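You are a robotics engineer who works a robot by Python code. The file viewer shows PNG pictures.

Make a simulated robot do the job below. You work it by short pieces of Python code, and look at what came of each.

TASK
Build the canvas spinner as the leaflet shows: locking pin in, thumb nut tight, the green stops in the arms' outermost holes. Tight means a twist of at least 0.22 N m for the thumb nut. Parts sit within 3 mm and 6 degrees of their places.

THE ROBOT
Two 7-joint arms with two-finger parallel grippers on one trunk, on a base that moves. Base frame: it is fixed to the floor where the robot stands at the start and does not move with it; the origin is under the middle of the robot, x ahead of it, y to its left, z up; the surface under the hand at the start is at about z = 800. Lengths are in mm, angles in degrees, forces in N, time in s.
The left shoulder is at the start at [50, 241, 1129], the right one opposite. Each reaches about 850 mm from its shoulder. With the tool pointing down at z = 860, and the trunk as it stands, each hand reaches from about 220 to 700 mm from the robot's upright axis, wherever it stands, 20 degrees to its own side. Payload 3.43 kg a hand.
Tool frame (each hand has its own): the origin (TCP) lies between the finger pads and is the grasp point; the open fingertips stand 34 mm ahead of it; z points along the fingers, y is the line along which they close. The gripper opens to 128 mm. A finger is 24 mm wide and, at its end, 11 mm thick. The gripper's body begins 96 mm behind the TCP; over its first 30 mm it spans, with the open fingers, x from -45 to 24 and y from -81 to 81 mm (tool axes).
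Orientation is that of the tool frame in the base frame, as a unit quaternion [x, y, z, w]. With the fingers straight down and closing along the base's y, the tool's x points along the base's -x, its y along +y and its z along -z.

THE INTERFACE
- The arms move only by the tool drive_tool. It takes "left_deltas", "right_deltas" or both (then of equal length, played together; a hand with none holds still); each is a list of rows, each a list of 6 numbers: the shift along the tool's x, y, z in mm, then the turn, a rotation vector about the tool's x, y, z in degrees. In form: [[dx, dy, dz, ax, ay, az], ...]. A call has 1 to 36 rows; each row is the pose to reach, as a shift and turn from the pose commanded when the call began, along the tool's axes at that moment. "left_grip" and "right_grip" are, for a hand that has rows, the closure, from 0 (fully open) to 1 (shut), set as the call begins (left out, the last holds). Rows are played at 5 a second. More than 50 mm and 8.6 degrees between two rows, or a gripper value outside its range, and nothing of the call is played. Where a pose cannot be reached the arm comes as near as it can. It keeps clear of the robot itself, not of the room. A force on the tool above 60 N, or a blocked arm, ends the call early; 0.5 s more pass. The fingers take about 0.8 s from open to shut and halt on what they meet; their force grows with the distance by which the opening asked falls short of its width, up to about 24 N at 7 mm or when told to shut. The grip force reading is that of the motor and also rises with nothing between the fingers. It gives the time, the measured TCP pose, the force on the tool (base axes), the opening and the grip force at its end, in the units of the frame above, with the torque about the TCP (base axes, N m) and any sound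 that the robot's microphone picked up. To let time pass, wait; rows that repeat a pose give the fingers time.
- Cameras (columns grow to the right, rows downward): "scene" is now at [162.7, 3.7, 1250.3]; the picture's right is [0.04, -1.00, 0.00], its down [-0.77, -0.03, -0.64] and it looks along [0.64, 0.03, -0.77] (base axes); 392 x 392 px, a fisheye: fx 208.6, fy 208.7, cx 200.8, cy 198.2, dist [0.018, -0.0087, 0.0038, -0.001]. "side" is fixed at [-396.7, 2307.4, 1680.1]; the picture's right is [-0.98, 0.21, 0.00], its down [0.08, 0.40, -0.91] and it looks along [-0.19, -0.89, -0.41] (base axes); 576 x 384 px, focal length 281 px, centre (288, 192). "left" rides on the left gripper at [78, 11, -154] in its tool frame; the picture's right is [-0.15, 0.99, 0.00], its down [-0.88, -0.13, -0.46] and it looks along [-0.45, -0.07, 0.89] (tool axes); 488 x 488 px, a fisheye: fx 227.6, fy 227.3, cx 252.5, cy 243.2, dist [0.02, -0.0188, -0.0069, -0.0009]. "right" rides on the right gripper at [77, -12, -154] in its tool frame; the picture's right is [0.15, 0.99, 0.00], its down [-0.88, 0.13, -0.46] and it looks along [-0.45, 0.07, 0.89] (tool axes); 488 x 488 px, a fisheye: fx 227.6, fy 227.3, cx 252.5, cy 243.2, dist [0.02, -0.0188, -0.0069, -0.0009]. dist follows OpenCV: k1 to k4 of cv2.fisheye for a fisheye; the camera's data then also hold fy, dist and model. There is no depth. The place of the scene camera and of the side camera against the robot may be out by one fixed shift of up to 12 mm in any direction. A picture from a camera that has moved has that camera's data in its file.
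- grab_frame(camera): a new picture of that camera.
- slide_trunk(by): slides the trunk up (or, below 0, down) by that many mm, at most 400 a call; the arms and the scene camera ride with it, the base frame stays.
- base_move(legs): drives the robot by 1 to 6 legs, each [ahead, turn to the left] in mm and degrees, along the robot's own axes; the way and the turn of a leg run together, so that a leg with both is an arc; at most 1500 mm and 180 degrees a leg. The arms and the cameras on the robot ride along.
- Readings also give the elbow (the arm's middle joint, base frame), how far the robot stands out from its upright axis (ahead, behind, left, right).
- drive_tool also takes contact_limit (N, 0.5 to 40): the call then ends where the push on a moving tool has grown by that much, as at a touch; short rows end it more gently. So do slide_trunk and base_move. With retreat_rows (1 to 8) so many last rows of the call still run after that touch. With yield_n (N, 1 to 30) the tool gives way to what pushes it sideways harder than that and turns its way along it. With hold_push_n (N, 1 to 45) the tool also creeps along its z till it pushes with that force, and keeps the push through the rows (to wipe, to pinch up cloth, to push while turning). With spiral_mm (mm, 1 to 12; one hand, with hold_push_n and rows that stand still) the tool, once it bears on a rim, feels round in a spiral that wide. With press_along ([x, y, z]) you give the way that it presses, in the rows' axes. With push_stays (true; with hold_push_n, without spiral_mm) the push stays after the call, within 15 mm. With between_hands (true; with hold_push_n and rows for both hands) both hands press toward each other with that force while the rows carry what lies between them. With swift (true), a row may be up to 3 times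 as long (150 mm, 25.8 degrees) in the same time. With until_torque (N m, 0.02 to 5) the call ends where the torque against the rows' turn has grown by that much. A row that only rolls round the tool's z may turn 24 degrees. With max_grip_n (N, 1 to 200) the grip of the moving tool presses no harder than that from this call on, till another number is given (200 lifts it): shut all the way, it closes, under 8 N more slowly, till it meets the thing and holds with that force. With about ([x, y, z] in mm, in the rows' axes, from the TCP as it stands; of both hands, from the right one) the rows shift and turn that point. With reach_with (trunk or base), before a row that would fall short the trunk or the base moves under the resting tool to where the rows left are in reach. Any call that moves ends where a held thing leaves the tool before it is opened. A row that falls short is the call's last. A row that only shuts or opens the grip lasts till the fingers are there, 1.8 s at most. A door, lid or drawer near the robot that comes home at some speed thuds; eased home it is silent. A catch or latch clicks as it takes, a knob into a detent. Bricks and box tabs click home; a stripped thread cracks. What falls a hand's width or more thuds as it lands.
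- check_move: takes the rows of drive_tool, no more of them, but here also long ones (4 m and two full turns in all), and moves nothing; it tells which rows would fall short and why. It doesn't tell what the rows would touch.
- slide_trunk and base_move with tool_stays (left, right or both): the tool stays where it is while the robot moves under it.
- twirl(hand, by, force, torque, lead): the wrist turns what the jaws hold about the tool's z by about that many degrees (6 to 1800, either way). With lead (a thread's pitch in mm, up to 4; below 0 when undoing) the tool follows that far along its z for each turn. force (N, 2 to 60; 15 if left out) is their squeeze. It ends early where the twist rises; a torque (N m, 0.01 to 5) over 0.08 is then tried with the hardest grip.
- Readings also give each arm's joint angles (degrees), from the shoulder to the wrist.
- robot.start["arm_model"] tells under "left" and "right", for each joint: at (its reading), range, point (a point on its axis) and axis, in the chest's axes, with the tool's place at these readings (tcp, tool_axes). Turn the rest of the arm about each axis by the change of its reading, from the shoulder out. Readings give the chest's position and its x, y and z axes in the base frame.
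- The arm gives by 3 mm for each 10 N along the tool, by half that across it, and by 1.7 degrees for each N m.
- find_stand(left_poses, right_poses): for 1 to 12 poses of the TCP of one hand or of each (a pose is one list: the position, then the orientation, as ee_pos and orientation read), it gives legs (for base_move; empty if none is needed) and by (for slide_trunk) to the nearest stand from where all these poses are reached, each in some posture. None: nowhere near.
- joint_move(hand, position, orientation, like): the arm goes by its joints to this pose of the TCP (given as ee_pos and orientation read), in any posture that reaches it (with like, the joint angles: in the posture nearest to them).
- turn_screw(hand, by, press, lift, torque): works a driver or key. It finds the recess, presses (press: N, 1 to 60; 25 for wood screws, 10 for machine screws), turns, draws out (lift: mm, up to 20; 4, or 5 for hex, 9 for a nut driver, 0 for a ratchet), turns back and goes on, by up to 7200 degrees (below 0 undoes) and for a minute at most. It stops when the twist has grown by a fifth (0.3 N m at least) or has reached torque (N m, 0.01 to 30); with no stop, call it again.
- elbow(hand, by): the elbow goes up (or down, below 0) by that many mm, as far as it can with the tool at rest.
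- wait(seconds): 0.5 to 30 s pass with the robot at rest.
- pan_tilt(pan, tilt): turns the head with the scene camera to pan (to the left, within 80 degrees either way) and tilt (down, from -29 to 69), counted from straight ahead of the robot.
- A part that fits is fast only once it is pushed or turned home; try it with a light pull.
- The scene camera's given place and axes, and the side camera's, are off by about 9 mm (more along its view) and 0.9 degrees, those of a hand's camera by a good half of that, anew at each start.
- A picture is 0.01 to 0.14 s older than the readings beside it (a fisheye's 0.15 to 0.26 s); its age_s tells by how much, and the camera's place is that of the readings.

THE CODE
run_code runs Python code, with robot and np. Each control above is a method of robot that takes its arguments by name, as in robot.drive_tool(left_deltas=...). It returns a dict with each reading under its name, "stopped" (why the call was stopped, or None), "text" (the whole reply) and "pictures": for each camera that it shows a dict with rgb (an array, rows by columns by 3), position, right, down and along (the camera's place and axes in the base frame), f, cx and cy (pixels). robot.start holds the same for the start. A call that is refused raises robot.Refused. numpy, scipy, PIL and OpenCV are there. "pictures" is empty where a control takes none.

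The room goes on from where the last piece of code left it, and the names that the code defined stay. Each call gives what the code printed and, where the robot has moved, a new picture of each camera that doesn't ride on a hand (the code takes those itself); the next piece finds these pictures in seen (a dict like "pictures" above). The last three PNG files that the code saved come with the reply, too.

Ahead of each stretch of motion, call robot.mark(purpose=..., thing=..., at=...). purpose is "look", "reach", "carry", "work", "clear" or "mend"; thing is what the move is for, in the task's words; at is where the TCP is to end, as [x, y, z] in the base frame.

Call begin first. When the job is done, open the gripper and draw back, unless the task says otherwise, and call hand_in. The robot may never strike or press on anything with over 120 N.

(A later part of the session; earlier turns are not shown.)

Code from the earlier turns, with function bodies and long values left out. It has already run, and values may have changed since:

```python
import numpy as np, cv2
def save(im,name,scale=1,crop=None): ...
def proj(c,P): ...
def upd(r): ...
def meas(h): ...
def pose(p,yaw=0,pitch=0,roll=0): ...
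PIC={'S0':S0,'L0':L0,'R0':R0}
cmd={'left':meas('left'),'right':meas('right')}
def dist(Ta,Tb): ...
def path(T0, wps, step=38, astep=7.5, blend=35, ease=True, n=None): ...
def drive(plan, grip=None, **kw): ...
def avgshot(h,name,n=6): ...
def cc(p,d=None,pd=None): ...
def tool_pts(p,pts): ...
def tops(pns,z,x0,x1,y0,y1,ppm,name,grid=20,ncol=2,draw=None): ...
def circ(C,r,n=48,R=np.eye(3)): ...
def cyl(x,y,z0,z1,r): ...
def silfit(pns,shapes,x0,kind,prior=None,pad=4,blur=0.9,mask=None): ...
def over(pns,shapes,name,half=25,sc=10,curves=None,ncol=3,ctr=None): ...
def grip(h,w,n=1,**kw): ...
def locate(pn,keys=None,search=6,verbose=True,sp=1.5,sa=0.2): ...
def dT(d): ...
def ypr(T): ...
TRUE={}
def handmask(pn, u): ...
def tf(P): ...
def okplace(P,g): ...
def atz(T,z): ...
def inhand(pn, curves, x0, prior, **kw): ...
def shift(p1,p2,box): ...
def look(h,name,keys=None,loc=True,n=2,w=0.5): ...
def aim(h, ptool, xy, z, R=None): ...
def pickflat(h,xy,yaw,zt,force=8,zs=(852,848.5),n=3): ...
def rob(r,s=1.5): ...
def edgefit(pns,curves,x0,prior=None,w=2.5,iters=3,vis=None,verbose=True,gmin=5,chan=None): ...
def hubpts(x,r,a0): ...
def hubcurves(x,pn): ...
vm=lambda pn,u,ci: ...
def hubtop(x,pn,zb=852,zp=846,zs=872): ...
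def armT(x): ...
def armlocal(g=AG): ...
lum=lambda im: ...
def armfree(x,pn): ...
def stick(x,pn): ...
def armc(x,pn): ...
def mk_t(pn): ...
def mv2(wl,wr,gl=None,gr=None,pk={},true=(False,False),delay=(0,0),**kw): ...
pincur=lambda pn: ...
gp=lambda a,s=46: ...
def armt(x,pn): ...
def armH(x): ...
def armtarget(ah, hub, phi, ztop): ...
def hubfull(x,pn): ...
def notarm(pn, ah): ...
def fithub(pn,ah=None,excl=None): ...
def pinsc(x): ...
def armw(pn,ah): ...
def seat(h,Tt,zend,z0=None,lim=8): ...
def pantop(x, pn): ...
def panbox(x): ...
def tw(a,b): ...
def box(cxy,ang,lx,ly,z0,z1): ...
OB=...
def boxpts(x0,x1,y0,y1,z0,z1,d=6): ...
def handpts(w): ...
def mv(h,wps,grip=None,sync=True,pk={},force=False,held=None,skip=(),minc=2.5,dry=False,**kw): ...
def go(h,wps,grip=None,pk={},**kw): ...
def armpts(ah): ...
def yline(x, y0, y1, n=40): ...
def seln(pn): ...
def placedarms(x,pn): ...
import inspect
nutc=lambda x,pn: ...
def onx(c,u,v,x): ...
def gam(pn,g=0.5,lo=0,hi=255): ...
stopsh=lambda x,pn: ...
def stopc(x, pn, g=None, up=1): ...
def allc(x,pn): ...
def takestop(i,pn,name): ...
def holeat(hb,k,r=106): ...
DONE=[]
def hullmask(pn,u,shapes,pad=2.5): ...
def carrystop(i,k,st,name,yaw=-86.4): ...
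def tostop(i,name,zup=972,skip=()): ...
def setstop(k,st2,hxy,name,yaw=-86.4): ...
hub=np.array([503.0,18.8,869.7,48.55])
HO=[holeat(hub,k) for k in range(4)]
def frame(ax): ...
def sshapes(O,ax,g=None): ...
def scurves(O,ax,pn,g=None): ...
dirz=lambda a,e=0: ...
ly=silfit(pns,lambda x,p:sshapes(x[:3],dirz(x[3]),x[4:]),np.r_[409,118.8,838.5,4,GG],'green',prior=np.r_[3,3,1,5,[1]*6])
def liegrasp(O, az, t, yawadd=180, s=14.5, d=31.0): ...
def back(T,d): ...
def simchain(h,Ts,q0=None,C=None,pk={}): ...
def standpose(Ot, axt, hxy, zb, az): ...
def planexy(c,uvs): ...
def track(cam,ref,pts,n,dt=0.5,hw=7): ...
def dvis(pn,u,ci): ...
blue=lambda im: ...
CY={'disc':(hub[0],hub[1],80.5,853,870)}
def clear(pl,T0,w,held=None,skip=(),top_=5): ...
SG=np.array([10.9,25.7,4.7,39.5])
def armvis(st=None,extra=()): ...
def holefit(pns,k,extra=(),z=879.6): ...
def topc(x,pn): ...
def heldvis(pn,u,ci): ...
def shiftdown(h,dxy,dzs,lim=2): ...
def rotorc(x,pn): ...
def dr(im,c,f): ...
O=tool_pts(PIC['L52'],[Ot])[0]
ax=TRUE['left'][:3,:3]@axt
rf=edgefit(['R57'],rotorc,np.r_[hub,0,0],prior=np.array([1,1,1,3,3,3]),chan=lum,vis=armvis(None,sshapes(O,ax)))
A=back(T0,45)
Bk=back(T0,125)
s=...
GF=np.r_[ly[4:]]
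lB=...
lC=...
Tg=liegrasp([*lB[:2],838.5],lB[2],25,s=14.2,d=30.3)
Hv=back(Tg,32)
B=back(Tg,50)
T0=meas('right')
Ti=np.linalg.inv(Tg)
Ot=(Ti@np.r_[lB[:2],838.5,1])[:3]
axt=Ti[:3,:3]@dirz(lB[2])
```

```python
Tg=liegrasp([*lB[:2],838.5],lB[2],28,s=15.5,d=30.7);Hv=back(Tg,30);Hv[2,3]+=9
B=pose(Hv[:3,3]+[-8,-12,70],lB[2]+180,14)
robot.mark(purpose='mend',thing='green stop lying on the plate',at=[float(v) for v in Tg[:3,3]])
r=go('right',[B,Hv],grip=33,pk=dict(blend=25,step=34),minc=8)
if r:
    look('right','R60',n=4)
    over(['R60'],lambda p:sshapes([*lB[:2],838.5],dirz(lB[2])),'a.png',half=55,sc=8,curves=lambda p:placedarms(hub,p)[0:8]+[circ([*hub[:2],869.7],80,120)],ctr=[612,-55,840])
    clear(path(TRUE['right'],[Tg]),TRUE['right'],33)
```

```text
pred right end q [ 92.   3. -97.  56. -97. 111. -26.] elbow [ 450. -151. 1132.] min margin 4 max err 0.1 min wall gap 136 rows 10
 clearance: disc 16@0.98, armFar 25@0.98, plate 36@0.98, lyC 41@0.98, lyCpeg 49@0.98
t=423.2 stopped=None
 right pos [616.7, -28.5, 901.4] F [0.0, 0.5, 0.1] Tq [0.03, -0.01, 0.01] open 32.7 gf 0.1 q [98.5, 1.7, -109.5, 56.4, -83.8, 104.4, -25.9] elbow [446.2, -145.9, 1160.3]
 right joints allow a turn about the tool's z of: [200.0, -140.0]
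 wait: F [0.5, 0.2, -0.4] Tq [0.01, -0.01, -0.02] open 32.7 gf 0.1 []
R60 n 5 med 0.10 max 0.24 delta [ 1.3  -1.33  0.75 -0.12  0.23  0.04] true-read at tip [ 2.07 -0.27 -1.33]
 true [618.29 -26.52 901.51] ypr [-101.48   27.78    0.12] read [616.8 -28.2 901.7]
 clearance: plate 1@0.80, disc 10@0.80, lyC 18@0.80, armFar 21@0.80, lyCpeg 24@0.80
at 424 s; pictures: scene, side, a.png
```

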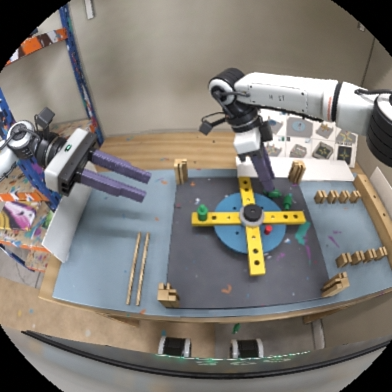

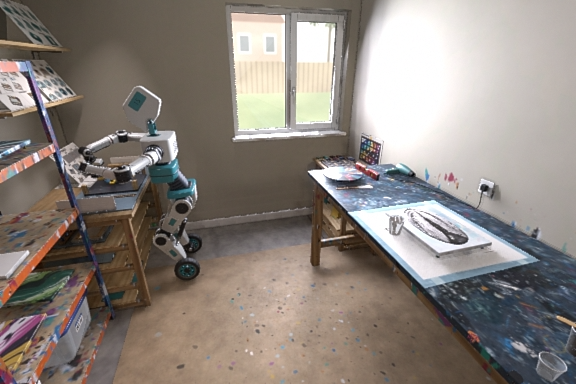

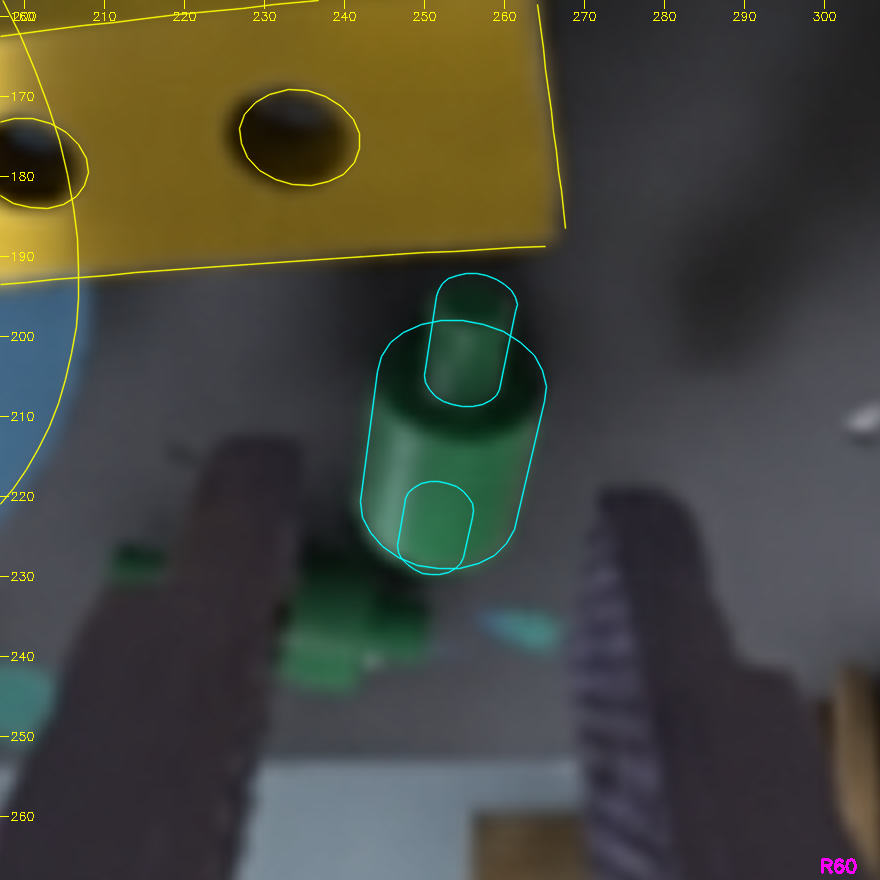

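```python
CY['disc']=(hub[0],hub[1],81.3,853,870)
def lietake(h,Tg,O,az,name,force=12):
    cmd[h]=TRUE[h].copy();a=back(Tg,22);a[2,3]+=6
    r=drive({h:[a,back(Tg,14),back(Tg,7),back(Tg,2.5),Tg,back(Tg,-0.6)]},contact_limit=3)
    if r['stopped'] and dist(meas(h),Tg)[0]>7: print('EARLY STOP');return None
    r=grip(h,0,n=1,max_grip_n=force)
    look(h,name,n=4)
    Ti=np.linalg.inv(TRUE[h]);Ot=(Ti@np.r_[O,1])[:3];axt=Ti[:3,:3]@dirz(az);print('in hand',Ot,axt)
    Ot[1]=0;axt[1]=0;axt/=np.linalg.norm(axt)
    over([name],lambda p:[tool_pts(PIC[p],P) for P in sshapes(Ot,axt)],'a.png',half=35,sc=12)
    return Ot,axt
o=lietake('right',Tg,[*lB[:2],838.5],lB[2],'R61')
```

```text
t=425.9 stopped=None
 right pos [615.5, -41.5, 865.0] F [-0.5, 0.4, 2.3] Tq [0.0, 0.04, 0.01] open 33.0 gf 0.1 q [95.4, 3.6, -111.3, 58.7, -85.9, 101.0, -24.7] elbow [448.9, -153.8, 1145.2]
 right joints allow a turn about the tool's z of: [200.0, -140.0]
t=427.1 stopped=None
 right pos [615.8, -41.2, 865.0] F [0.5, 0.5, 2.5] Tq [-0.05, 0.0, -0.02] open 20.8 gf 11.0 q [95.4, 3.4, -111.3, 58.3, -85.9, 101.1, -24.8] elbow [451.7, -157.1, 1142.7]
 right joints allow a turn about the tool's z of: [200.0, -140.0]
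 wait: F [0.6, -0.2, 3.4] Tq [-0.04, 0.04, 0.0] open 21.0 gf 11.0 []
R61 n 4 med 0.17 max 0.27 delta [ 0.53 -0.54 -0.58 -0.07  0.25 -0.02] true-read at tip [ 1.48  0.51 -0.02]
 true [617.25 -40.2  865.07] ypr [-101.54   28.51    0.21] read [615.8 -41.2 865. ]
in hand [-14.87  -1.13  38.31] [ 0.88 -0.   -0.48]
at 428 s; pictures: scene, side, a.png
```

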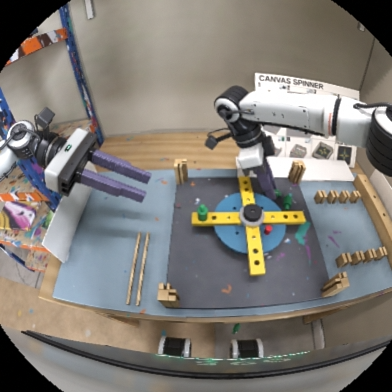

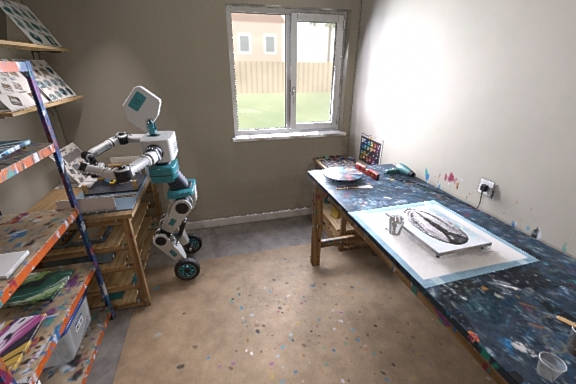

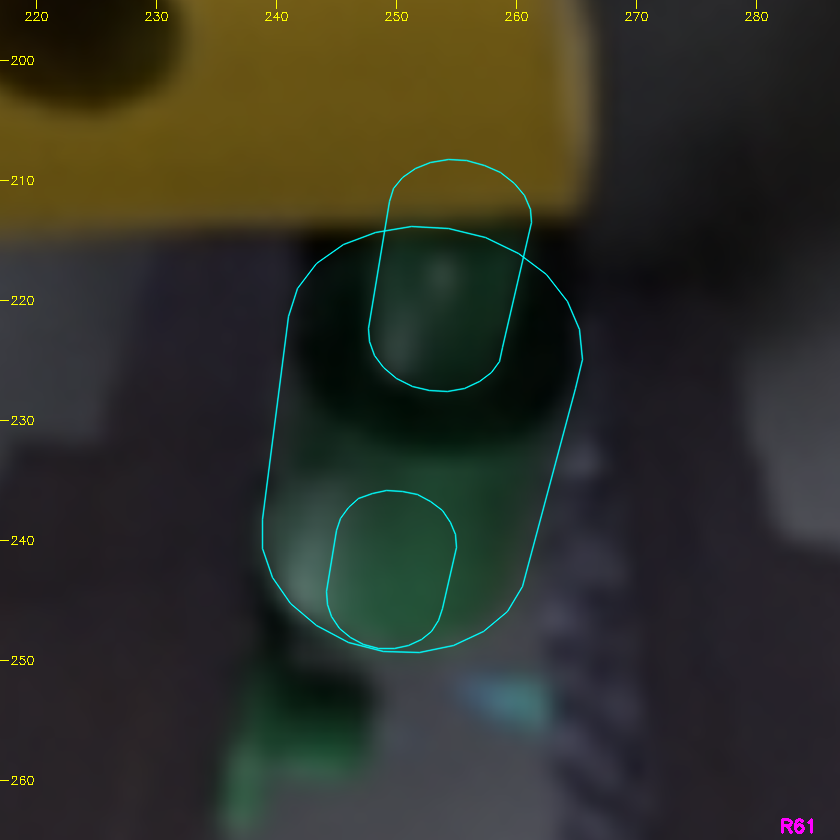

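```python
Ot,axt=o
def hoverfit(h,k,Ot,axt,n_):
    oh='left' if h=='right' else 'right';a,b,c=n_
    look(h,a,n=5);look(oh,b,w=0,n=5);avgshot('scene',c,5);locate(c)
    O=tool_pts(PIC[a],[Ot])[0];ax=TRUE[h][:3,:3]@axt;print('predicted base',O,ax)
    return O,ax
Tp=standpose(Ot,axt,HO[0],898,88);T0=meas('right')
L1=T0.copy();L1[:3,3]+=[5,2,40];L2=pose(T0[:3,3]+[6,0,100],lB[2]+181,10);Bp=atz(Tp,Tp[2,3]+32)
robot.mark(purpose='mend',thing='green stop, back into the far arm',at=[float(v) for v in standpose(Ot,axt,HO[0],881,88)[:3,3]])
held=np.vstack(sshapes(Ot,axt))
r=go('right',[L1,L2,Bp,Tp],pk=dict(blend=20,astep=7),held=held,skip=('plate','lyC','lyCpeg'),minc=5)
if r:
    O,ax=hoverfit('right',0,Ot,axt,('R62','L54','S17'))
    over(['R62','L54','S17'],lambda p:sshapes(O,ax),'a.png',half=30,sc=10,curves=lambda p:[circ([*HO[0],879.7],5.3),circ([*holeat(hub,0,81),879.7],5.3)])
```

```text
pred right end q [ 69.  49. -74.  87. -49.  56. -69.] elbow [ 351. -376. 1049.] min margin 12 max err 0.2 min wall gap 176 rows 16
 clearance: armFar 9@0.97, disc 16@0.00, post+1-1 44@0.97, armRight 57@0.97, clamp 57@0.97
t=431.1 stopped=None
 right pos [607.3, -4.0, 928.3] F [0.0, 0.1, 0.8] Tq [0.01, 0.0, -0.03] open 21.0 gf 10.5 q [67.7, 48.6, -72.3, 86.4, -49.0, 56.4, -69.1] elbow [351.6, -380.2, 1047.0]
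 right joints allow a turn about the tool's z of: [280.0, -110.0]
 wait: F [-0.3, 0.3, 0.5] Tq [0.0, -0.01, 0.0] open 21.0 gf 10.3 []
R62 no features
 true [606.9   -3.79 929.26] ypr [-92.74 -61.62  -0.79] read [607.   -3.8 928.5]
L54 n 6 med 0.09 max 0.24 delta [-0.04  0.97  0.68 -0.12 -0.02  0.08] true-read at tip [ 0.29  0.77 -1.33]
 true [492.62 257.58 987.63] ypr [ 92.6  -59.9    0.64] read [492.5 256.1 988.8]
S17 n 20 med 0.11 max 0.48 delta [-0.18  0.62 -0.09 -0.03 -0.13  0.  ] true-read at tip [-0.65  1.22 -0.68]
predicted base [607.64  22.83 897.96] [ 0.01 -0.    1.  ]
at 432 s; pictures: scene, side, a.png
```

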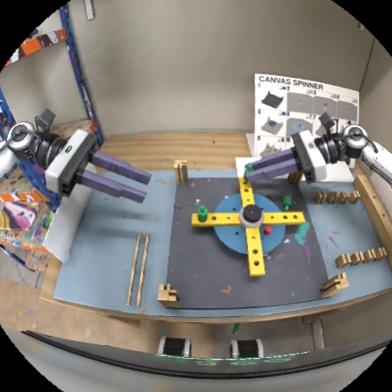

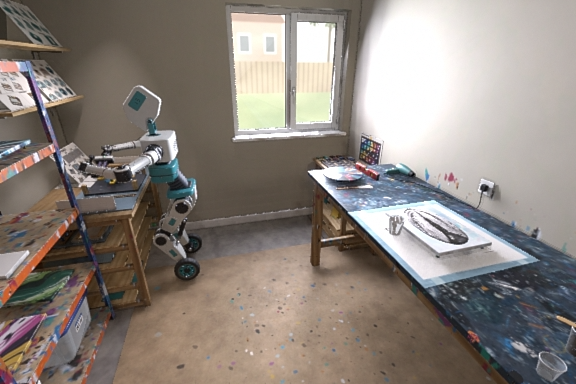

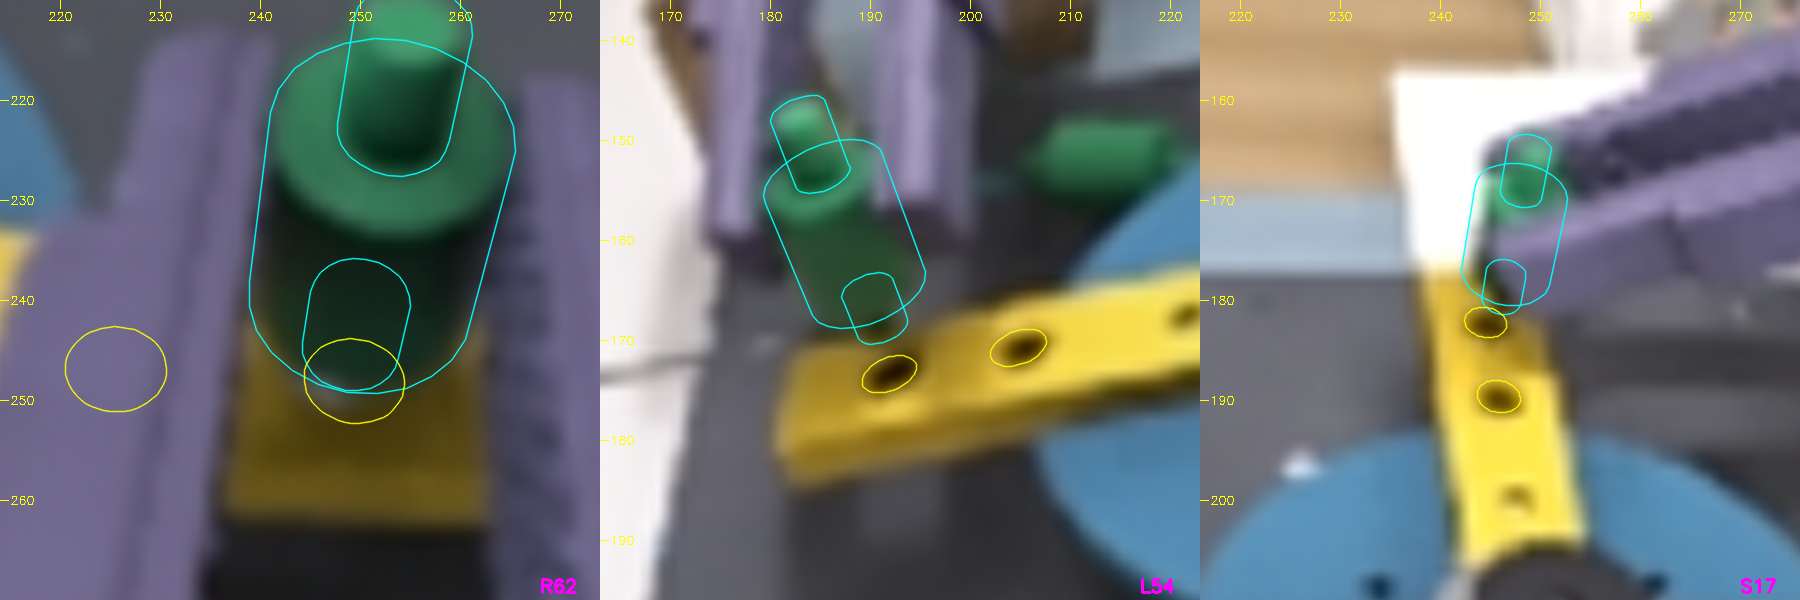

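```python
def armholes(p,pn,z):
    C=armc([p[0]-80*np.cos(np.radians(p[2])),p[1]-80*np.sin(np.radians(p[2])),z,p[2]],pn)
    a=np.radians(p[2]);n=np.array([-np.sin(a),np.cos(a),0]);s=(cc0[pn]-np.r_[p[:2],z])@n;e=(cc0[pn]-np.r_[p[:2],z])@dirz(p[2])
    return ([C[0][8::2]] if s<10 else [])+([C[1][8::2]] if s>-10 else [])+([C[3]] if e<18 else [])+C[5:]
def relfit(h,own,others,k,Ot,axt,loose=(),draw='a.png',sides=True):
    global cc0
    pns=[own]+list(others);cc0={p:cc(p)['position'] for p in pns};Tn=PIC[own]['T']
    A0=np.array([[*holeat(hub,j),hub[3]-45+90*j] for j in range(4)]);t0=np.degrees(np.arctan2(-axt[2],axt[0]))
    def Dm(d,c0): M=np.eye(4);M[:3,:3]=cv2.Rodrigues(np.radians(d[3:]))[0];M[:3,3]=c0+d[:3]-M[:3,:3]@c0;return M
    def unpack(x):
        hb=hub+np.array([x[0],x[1],0,x[2]]);A=np.array([[*holeat(hb,j),hb[3]-45+90*j] for j in range(4)])
        for j in range(4):
            e=x[3+3*j:6+3*j];a=A[j,2];A[j,:2]+=e[0]*dirz(a)[:2]+(e[1]+np.radians(e[2])*68)*dirz(a+90)[:2];A[j,2]+=e[2]
        O_=Ot+x[15:18];t=np.radians(t0+x[18]);return A,O_,np.array([np.cos(t),0,-np.sin(t)]),{p:Dm(x[19+6*i:25+6*i],Tn[:3,3] if p==own else cc0[p]) for i,p in enumerate(pns)}
    ap=lambda M,P:P@M[:3,:3].T+M[:3,3]
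    NST={}
    def cv(x,pn):
        A,O_,a_,D=unpack(x);Di=np.linalg.inv(D[pn]);C=[]
        for j in range(4): C+=armholes(A[j],pn,879.7)
        NST[pn]=len(C)
        if pn==own or pn in SAME:
            W=D[own]@Tn;Ow=ap(W,O_);aw=W[:3,:3]@a_;xs=np.r_[Ow,np.degrees([-np.arcsin(aw[1]),np.arcsin(aw[0])])]
            C+=topc(xs,pn) if PIC[pn]['cam']!='scene' else topc(xs,pn)[:2]
        return [ap(Di,P) for P in C]
    shp=[tool_pts(PIC[own],P) for P in sshapes(Ot,axt)]
    def vis(pn,u,ci):
        if ci>=NST[pn]: return np.ones(len(u),bool)
        return armvis(None,shp)(pn,u,ci) if (pn==own or pn in SAME) else (vm(pn,u,ci)&hullmask(pn,u,[cyl(*hub[:2],880,890,28.2),cyl(*hub[:2],890,905,20)]+[cyl(*HO[j],880,919,11) for j in DONE]))
    pr=[1,1,1]+[.3,.3,.35]*4+[1,.3,1,.7]
    for p in pns: pr+=([2.5]*3+[.35]*3) if p in loose else ([.6]*3+[.12]*3)
    x=edgefit(pns,cv,np.zeros(len(pr)),prior=np.array(pr),w=2.5,iters=4,vis=vis,verbose=False,gmin=4)
    A,O_,a_,D=unpack(x);W=D[own]@Tn;Ow=ap(W,O_);aw=W[:3,:3]@a_;peg=Ow-aw*9
    print('hole',A[k],'base',Ow,'axis',aw,'peg tip',peg,'\n correction',A[k,:2]-peg[:2],'hand delta',x[19:25],'inhand delta',x[15:19])
    ims=[p for p in pns if p==own or p in SAME]
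    if draw: over(ims,None,draw,half=40,sc=7,ctr=np.r_[A[k,:2],890],curves=lambda p:cv(x,p))
    return A,W,O_,a_
SAME=('L54','S17')
A,W,O2,a2=relfit('right','R62',['L54','S17','R59','R60'],0,Ot,axt,loose=('R62',))
save(PIC['R62'],'b.png',2)
```

```text
hole [607.84  24.97   3.69] base [609.61  21.24 896.96] axis [ 0.   -0.01  1.  ] peg tip [609.58  21.32 887.96] 
 correction [-1.74  3.64] hand delta [ 1.9  -2.87  0.21 -0.36 -0.18  0.1 ] inhand delta [-0.21 -0.03  1.79  0.75]
at 432 s; pictures: a.png, b.png
```

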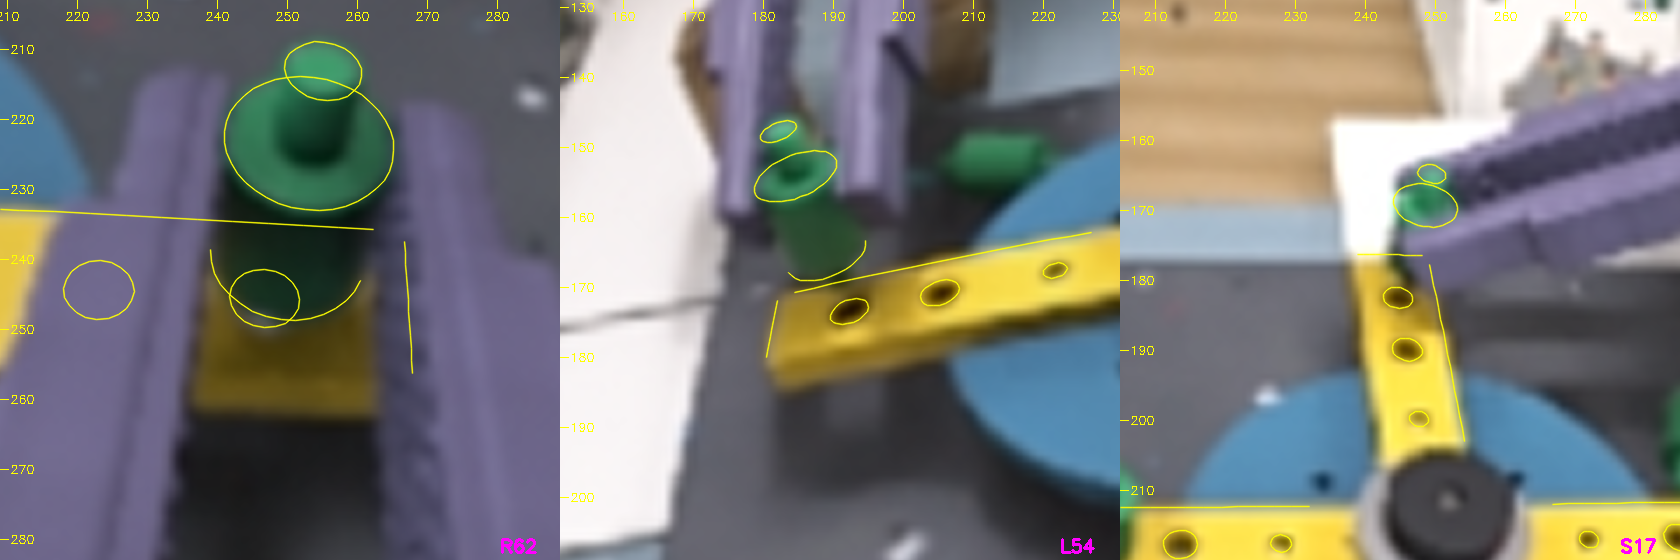

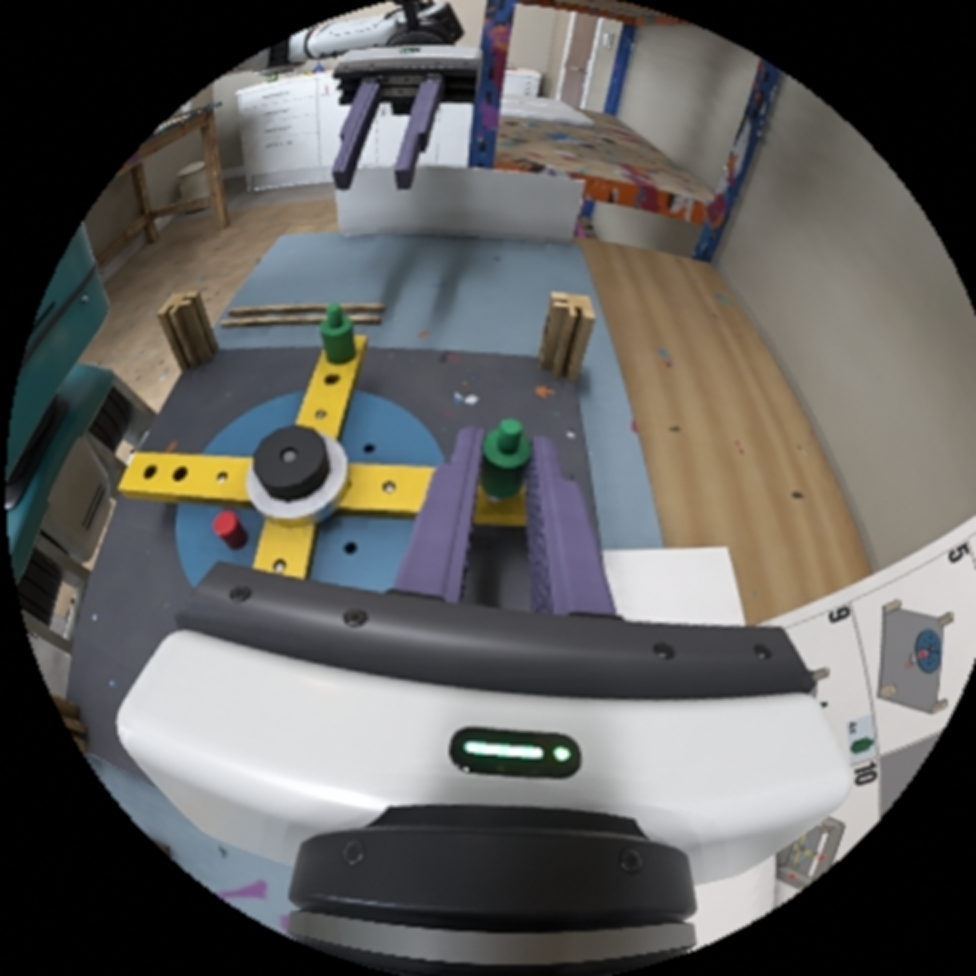

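```python
s_=inspect.getsource(relfit).replace("loose=(),draw","loose=(),ip=[1,.3,1,.7],draw").replace("+[1,.3,1,.7]\n","+list(ip)\n")
exec(s_)
for ip in ([1,.3,.2,.4],[.5,.2,.1,.2]):
    A,W,O2,a2=relfit('right','R62',['L54','S17','R59','R60'],0,Ot,axt,loose=('R62',),ip=ip)
SG0=SG.copy();SG=np.array([10.6,25.7,4.3,39.5])
A,W,O2,a2=relfit('right','R62',['L54','S17','R59','R60'],0,Ot,axt,loose=('R62',),ip=[1,.3,.5,.5])
```

```text
hole [607.82  24.96   3.68] base [609.34  20.9  897.06] axis [ 0.01 -0.    1.  ] peg tip [609.28  20.91 888.06] 
 correction [-1.46  4.05] hand delta [ 1.76 -2.26 -0.99 -0.28  0.03  0.17] inhand delta [0.41 0.02 0.31 0.21]
hole [607.82  24.95   3.68] base [609.32  20.79 897.09] axis [0.01 0.   1.  ] peg tip [609.25  20.78 888.09] 
 correction [-1.43  4.17] hand delta [ 1.76 -2.2  -1.11 -0.27  0.05  0.18] inhand delta [0.46 0.02 0.09 0.07]
hole [607.82  24.96   3.69] base [609.22  20.63 897.11] axis [0.01 0.   1.  ] peg tip [609.18  20.59 888.11] 
 correction [-1.36  4.37] hand delta [ 1.79 -2.51 -0.39 -0.35 -0.08  0.14] inhand delta [-0.04 -0.21  0.58 -0.06]
at 432 s; pictures: a.png
```

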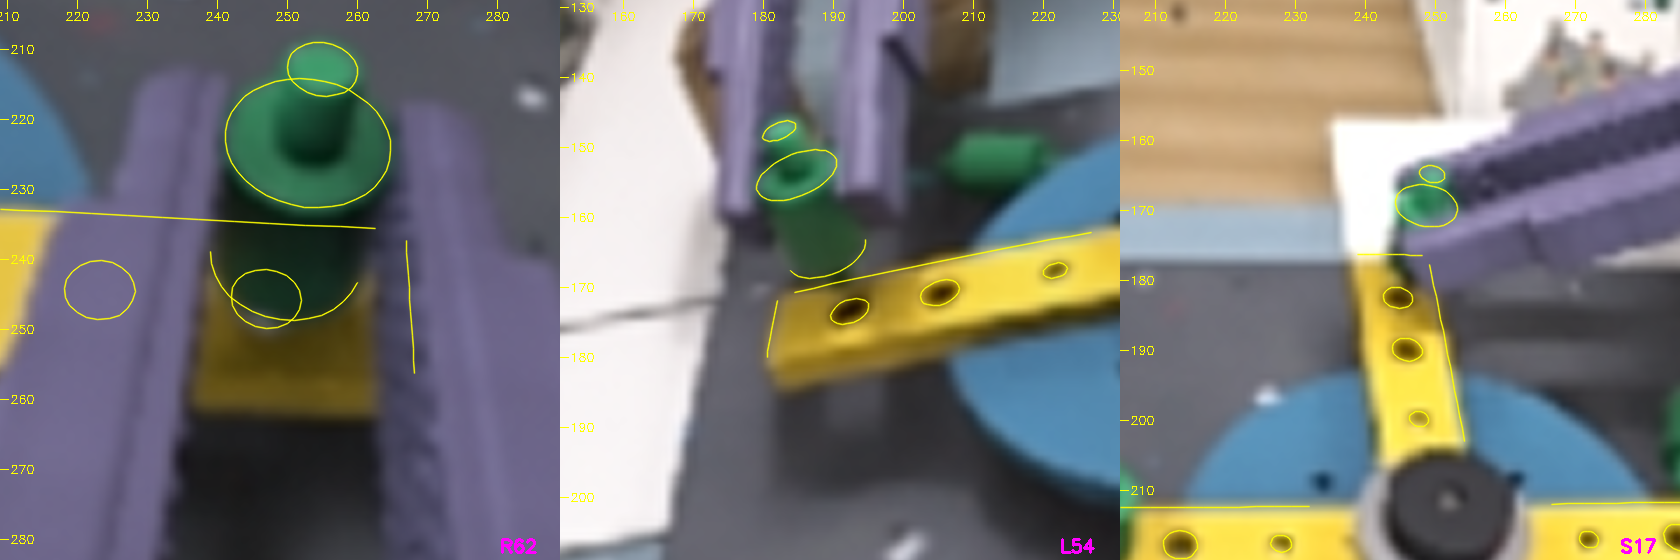

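```python
TRUE['right']=W.copy();Ot,axt=O2,a2
r=shiftdown('right',[-1.45,4.1],[2,4,5.4],lim=2)
O,ax=hoverfit('right',0,Ot,axt,('R63','L55','S18'))
SAME=('L55','S18')
A,W,O2,a2=relfit('right','R63',['L55','S18','R59','R60'],0,Ot,axt,loose=('R63',),ip=[.4,.2,.2,.3])
```

```text
t=432.6 stopped=None
 right pos [605.7, 1.0, 923.3] F [-0.5, -0.6, 0.0] Tq [-0.01, -0.01, -0.02] open 21.0 gf 10.2 q [67.3, 48.2, -72.6, 86.8, -49.5, 55.4, -68.9] elbow [350.0, -372.8, 1047.6]
 right joints allow a turn about the tool's z of: [290.0, -110.0]
 wait: F [0.5, 0.0, -0.3] Tq [0.0, 0.01, 0.02] open 21.0 gf 11.0 []
R63 n 4 med 0.10 max 0.14 delta [ 0.79  1.56  0.72 -0.14  0.08 -0.01] true-read at tip [ 1.35 -1.24 -1.65]
 true [606.48  -0.09 921.73] ypr [-92.68 -61.41  -0.68] read [605.7   1.  923.2]
L55 n 6 med 0.09 max 0.24 delta [-0.04  0.9   0.64 -0.12 -0.02  0.08] true-read at tip [ 0.28  0.74 -1.26]
 true [492.6  257.55 987.59] ypr [ 92.61 -59.9    0.66] read [492.5 256.  988.8]
S18 n 20 med 0.10 max 0.48 delta [-0.15  0.61 -0.11 -0.03 -0.13  0.01] true-read at tip [-0.66  1.22 -0.67]
predicted base [607.07  26.92 890.04] [0.01 0.   1.  ]
hole [607.85  24.76   3.72] base [607.44  25.5  891.61] axis [0.01 0.01 1.  ] peg tip [607.39  25.41 882.61] 
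 correction [ 0.46 -0.64] hand delta [ 0.61 -1.2   1.75 -0.23 -0.03  0.21] inhand delta [-0.11 -0.15 -0.06 -0.21]
at 433 s; pictures: scene, side, a.png
```

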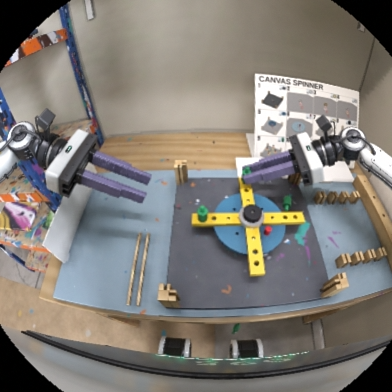

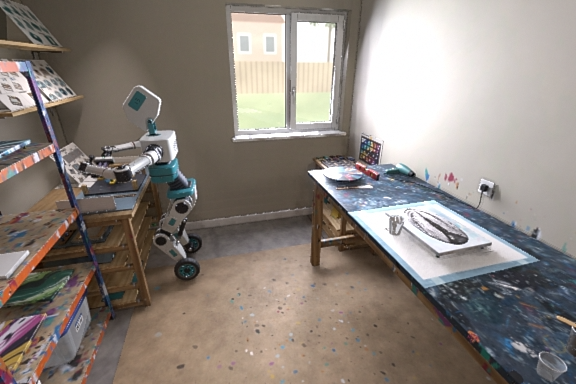

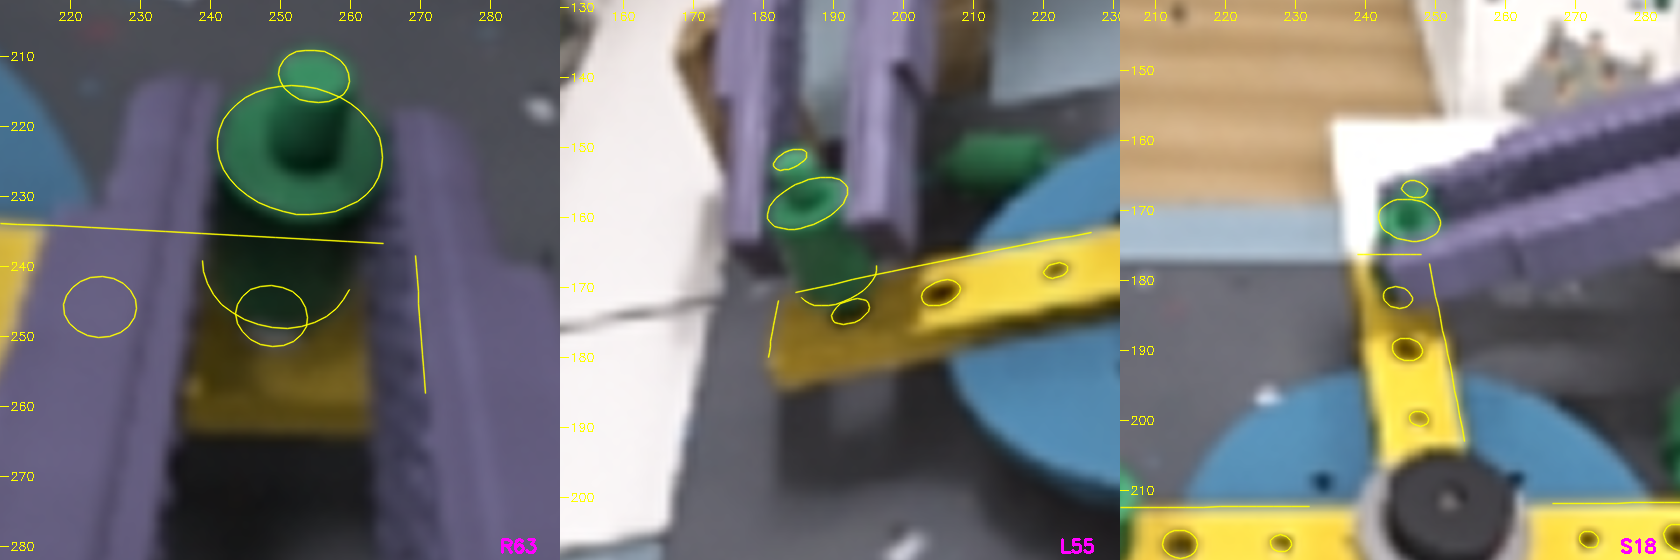

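```python
def flow(pa,pb,pts,hw=5):
    g=lambda im:cv2.GaussianBlur(im.astype(np.float32).mean(-1),(0,0),0.7)
    uv=proj(cc(pa),np.array(pts,float));out=[]
    for u in uv:
        A=cv2.resize(cv2.getRectSubPix(g(PIC[pa]['rgb']),(2*hw+1,2*hw+1),tuple(map(float,u))),None,fx=5,fy=5,interpolation=cv2.INTER_CUBIC)
        B=cv2.resize(cv2.getRectSubPix(g(PIC[pb]['rgb']),(2*hw+9,2*hw+9),tuple(map(float,u))),None,fx=5,fy=5,interpolation=cv2.INTER_CUBIC)
        M=cv2.matchTemplate(B,A,cv2.TM_CCOEFF_NORMED);j,i=np.unravel_index(M.argmax(),M.shape);out.append([(i-20)/5,(j-20)/5])
    return np.array(out)
def dip(pa,pb,k):
    # movement of the holes of all arms, px, and px per mm of height
    pts=[[*holeat(hub,j,r),879.7] for j in range(4) for r in(81,106) if not (r==106 and (j==k or j in DONE))]
    pts=[p for p in pts if handmask(pa,proj(cc(pa),p))[0]]
    f=flow(pa,pb,pts);e=proj(cc(pa),np.array(pts)-[0,0,1])-proj(cc(pa),np.array(pts))
    dz=(f*e).sum(1)/(e*e).sum(1);print(' dip mm',[(np.round(p[:2]).astype(int).tolist(),round(float(d),1)) for p,d in zip(pts,dz)]);return np.abs(dz)
TRUE['right']=W.copy();Ot,axt=O2,a2
r=shiftdown('right',[0.45,-0.6],[1,2.2,3.3,4.4,5.5],lim=2)
O,ax=hoverfit('right',0,Ot,axt,('R64','L56','S19'))
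d=dip('L55','L56',0)
SAME=('L56','S19')
A,W,O2,a2=relfit('right','R64',['L56','S19'],0,Ot,axt,loose=('R64',),ip=[.4,.2,.2,.3])
```

```text
t=434.5 stopped=None
 right pos [606.1, 0.7, 917.3] F [0.6, 0.3, -0.2] Tq [0.02, 0.03, 0.0] open 21.0 gf 10.7 q [66.6, 48.0, -72.6, 86.2, -49.6, 55.4, -69.7] elbow [350.6, -373.5, 1041.3]
 right joints allow a turn about the tool's z of: [290.0, -110.0]
 wait: F [0.1, -0.9, 0.4] Tq [-0.02, 0.04, 0.01] open 21.0 gf 10.7 []
R64 no features
 true [606.56   1.75 917.39] ypr [-92.61 -61.63  -0.68] read [606.1   0.6 917.3]
L56 n 6 med 0.09 max 0.23 delta [-0.06  0.94  0.64 -0.11 -0.02  0.08] true-read at tip [ 0.29  0.76 -1.28]
 true [492.61 257.57 987.58] ypr [ 92.61 -59.91   0.66] read [492.5 256.  988.8]
S19 n 20 med 0.10 max 0.48 delta [-0.19  0.6  -0.09 -0.03 -0.13  0.01] true-read at tip [-0.64  1.23 -0.67]
predicted base [606.97  28.78 885.73] [0.01 0.   1.  ]
 dip mm [([584, 24], 0.2), ([498, 100], 0.1), ([422, 14], 0.0), ([397, 12], 0.0), ([508, -62], -0.1), ([510, -87], -0.1)]
hole [608.08  24.55   3.48] base [608.36  24.61 885.88] axis [0.   0.01 1.  ] peg tip [608.31  24.51 876.88] 
 correction [-0.23  0.04] hand delta [ 1.39 -3.87  0.39 -0.43 -0.05  0.11] inhand delta [-0.06  0.02 -0.04 -0.14]
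at 435 s; pictures: scene, side, a.png
```

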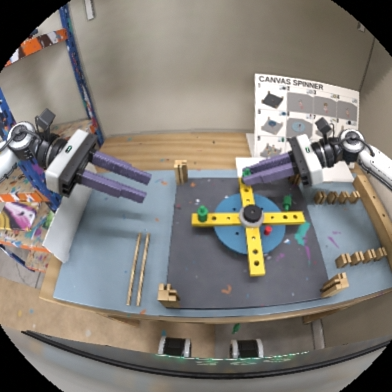

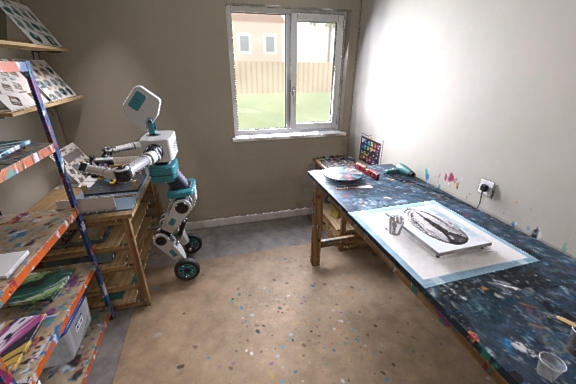

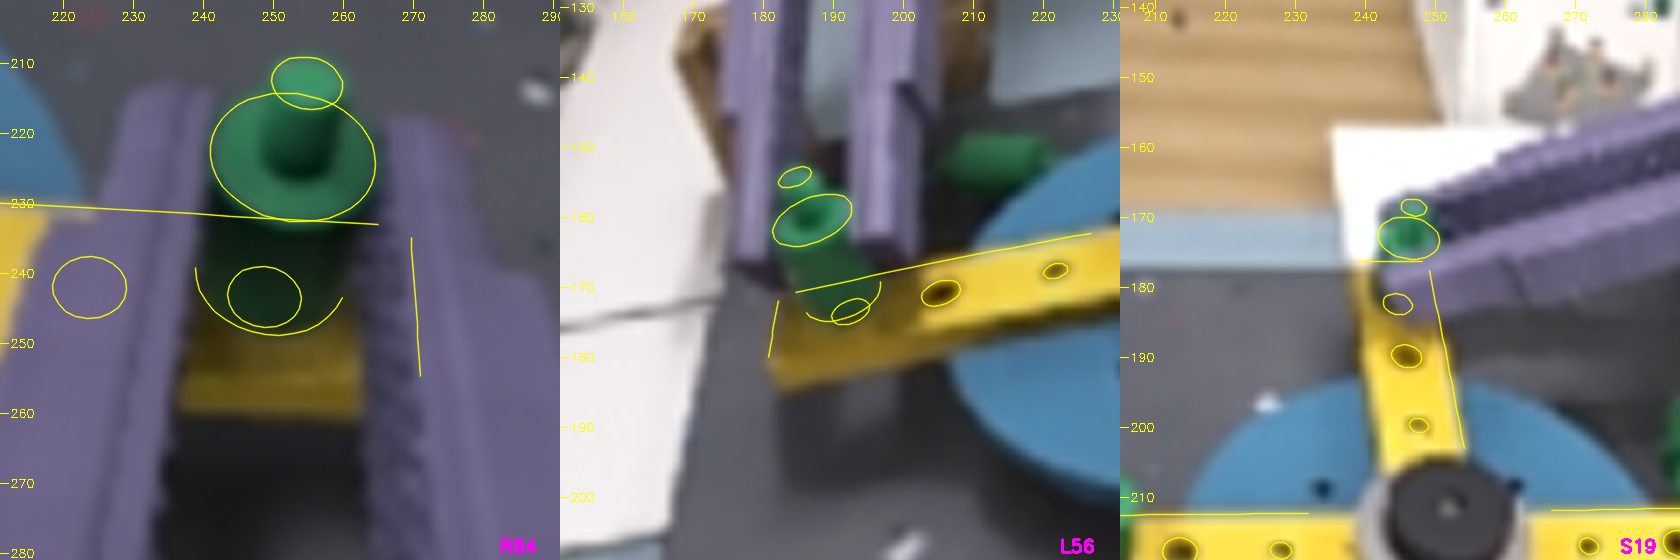

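```python
TRUE['right']=W.copy()
r=shiftdown('right',[-0.2,0],[1.2,2.4,3.6,4.8],lim=2)
r=robot.wait(seconds=0.5);upd(r);look('left','L57',w=0,n=4)
d=dip('L55','L57',0)
if d.max()<0.8:
    robot.mark(purpose='clear',thing='green stop',at=[600,-60,965])
    grip('right',34)
    DONE.append(0);CY['pstop0']=(608.1,24.6,11,880,920)
    OB.pop('lyC');OB.pop('lyCpeg')
    Tg=liegrasp([*lC[:2],838.5],lC[2],28,s=15.5,d=30.7);Hv=back(Tg,30);Hv[2,3]+=9
    T0=meas('right');A1=back(T0,42);A1[2,3]+=4;A2=back(T0,75);A2[2,3]+=25
    B=Hv.copy();B[:3,3]+=[0,-3,55]
    print(ypr(Tg),Tg[:3,3]);clear(path(Hv,[Tg]),Hv,34)
    go('right',[A1,A2,B,Hv],pk=dict(blend=20,step=34),skip=('armFar',),minc=3,dry=True)
```

```text
[right off target by 5.2 mm 0.5 deg]
t=436.2 stopped=None
 right pos [606.1, 2.8, 912.4] F [0.7, -0.1, -1.1] Tq [-0.05, -0.01, 0.01] open 21.0 gf 10.6 q [66.1, 47.7, -72.6, 86.0, -49.7, 55.1, -70.1] elbow [351.3, -372.3, 1039.7]
 right joints allow a turn about the tool's z of: [290.0, -110.0]
L57 n 6 med 0.09 max 0.24 delta [-0.05  0.91  0.63 -0.12 -0.03  0.08] true-read at tip [ 0.29  0.75 -1.26]
 true [492.6  257.56 987.59] ypr [ 92.61 -59.9    0.66] read [492.5 256.  988.8]
 dip mm [([584, 24], 0.4), ([498, 100], 0.1), ([422, 14], -0.5), ([397, 12], -0.5), ([508, -62], -0.2), ([510, -87], -0.1)]
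t=437.4 stopped=None
 right pos [606.0, 2.9, 912.5] F [0.1, 0.1, 0.6] Tq [0.05, -0.04, 0.02] open 33.8 gf 0.1 q [66.1, 47.7, -72.6, 86.1, -49.7, 55.1, -70.1] elbow [351.3, -372.3, 1039.7]
 right joints allow a turn about the tool's z of: [290.0, -110.0]
[-15.81  28.    -0.  ] [569.2  -89.16 865.61]
 clearance: plate 1@0.80, disc 10@0.80, armRight 14@0.80, nut 36@0.80, clamp 49@0.80
 pred right end q [  92.   42.  -96.  123. -118.   90.  -81.] elbow [ 388. -349. 1133.] min margin 21 max err 0.3 min wall gap 156 rows 20
 clearance: pstop0 4@0.00, disc 17@0.98, armRight 19@0.98, post+1-1 31@0.00, plate 36@0.98
NOT MOVED: every row is in reach
at 437 s; pictures: scene, side
```

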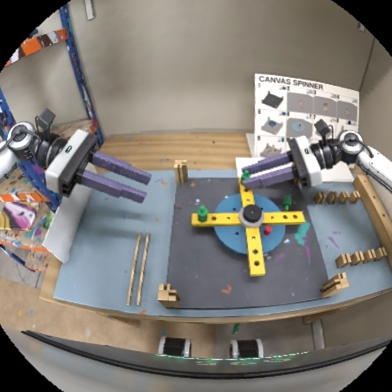

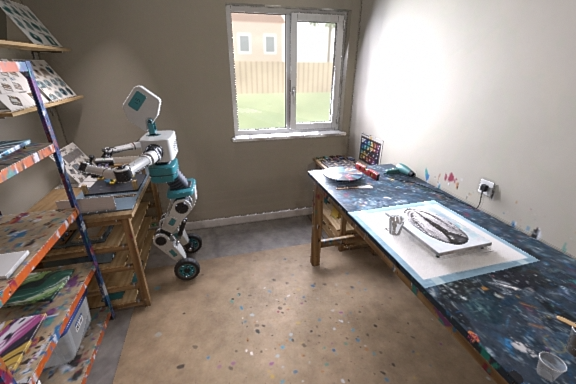

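```python
robot.mark(purpose='mend',thing='green stop lying on the plate',at=[float(v) for v in Tg[:3,3]])
r=go('right',[A1,A2,B,Hv],pk=dict(blend=20,step=34),skip=('armFar',),minc=3)
if r:
    look('right','R65',n=4);look('left','L58',w=0,n=4);avgshot('scene','S20',4);locate('S20')
    s=edgefit(['L58','S20'],lambda x,p:stopc(x,p),[608.1,24.6,879.8,0,0],prior=np.array([1,1,3,2,2]),w=2,iters=4,vis=vm,gmin=3)
    over(['L58','S20'],None,'b.png',half=25,sc=12,curves=lambda p:stopc([*s[:2],879.8],p))
    over(['R65'],lambda p:sshapes([*lC[:2],838.5],dirz(lC[2])),'a.png',half=55,sc=8,curves=lambda p:placedarms(hub,p)[24:32]+[circ([*hub[:2],869.7],81,120)],ctr=[580,-92,840])
    clear(path(TRUE['right'],[Tg]),TRUE['right'],34)
```

```text
pred right end q [  92.   42.  -96.  123. -118.   90.  -81.] elbow [ 388. -349. 1133.] min margin 21 max err 0.3 min wall gap 156 rows 20
 clearance: pstop0 4@0.00, disc 17@0.98, armRight 19@0.98, post+1-1 31@0.00, plate 36@0.98
t=441.8 stopped=None
 right pos [556.9, -88.7, 900.4] F [0.2, 0.7, 0.2] Tq [-0.02, -0.02, 0.0] open 33.8 gf 0.0 q [93.1, 42.4, -96.3, 122.6, -118.2, 89.3, -81.2] elbow [386.5, -348.1, 1132.9]
 right joints allow a turn about the tool's z of: [270.0, -100.0]
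 wait: F [-0.2, -0.6, 0.8] Tq [0.01, -0.01, -0.01] open 33.8 gf 0.0 []
R65 n 12 med 0.28 max 1.14 delta [ 0.15 -1.5   1.03  0.09 -0.04  0.  ] true-read at tip [-0.25 -0.11 -2.07]
 true [556.3  -87.93 900.93] ypr [-15.93  27.97   0.06] read [556.9 -88.8 900.9]
L58 n 6 med 0.11 max 0.21 delta [-0.05  0.9   0.7  -0.13 -0.02  0.08] true-read at tip [ 0.3   0.72 -1.33]
 true [492.63 257.53 987.63] ypr [ 92.61 -59.9    0.65] read [492.5 256.1 988.8]
S20 n 15 med 0.15 max 0.37 delta [-0.54  0.49 -0.25 -0.03 -0.11 -0.01] true-read at tip [-0.72  1.39 -0.34]
fit [608.55  25.75 879.74  -2.71  -3.08] n 158 med res 0.17 px
 clearance: plate 1@0.83, disc 10@0.83, armRight 14@0.83, nut 36@0.83, clamp 49@0.83
at 442 s; pictures: scene, side, b.png, a.png
```

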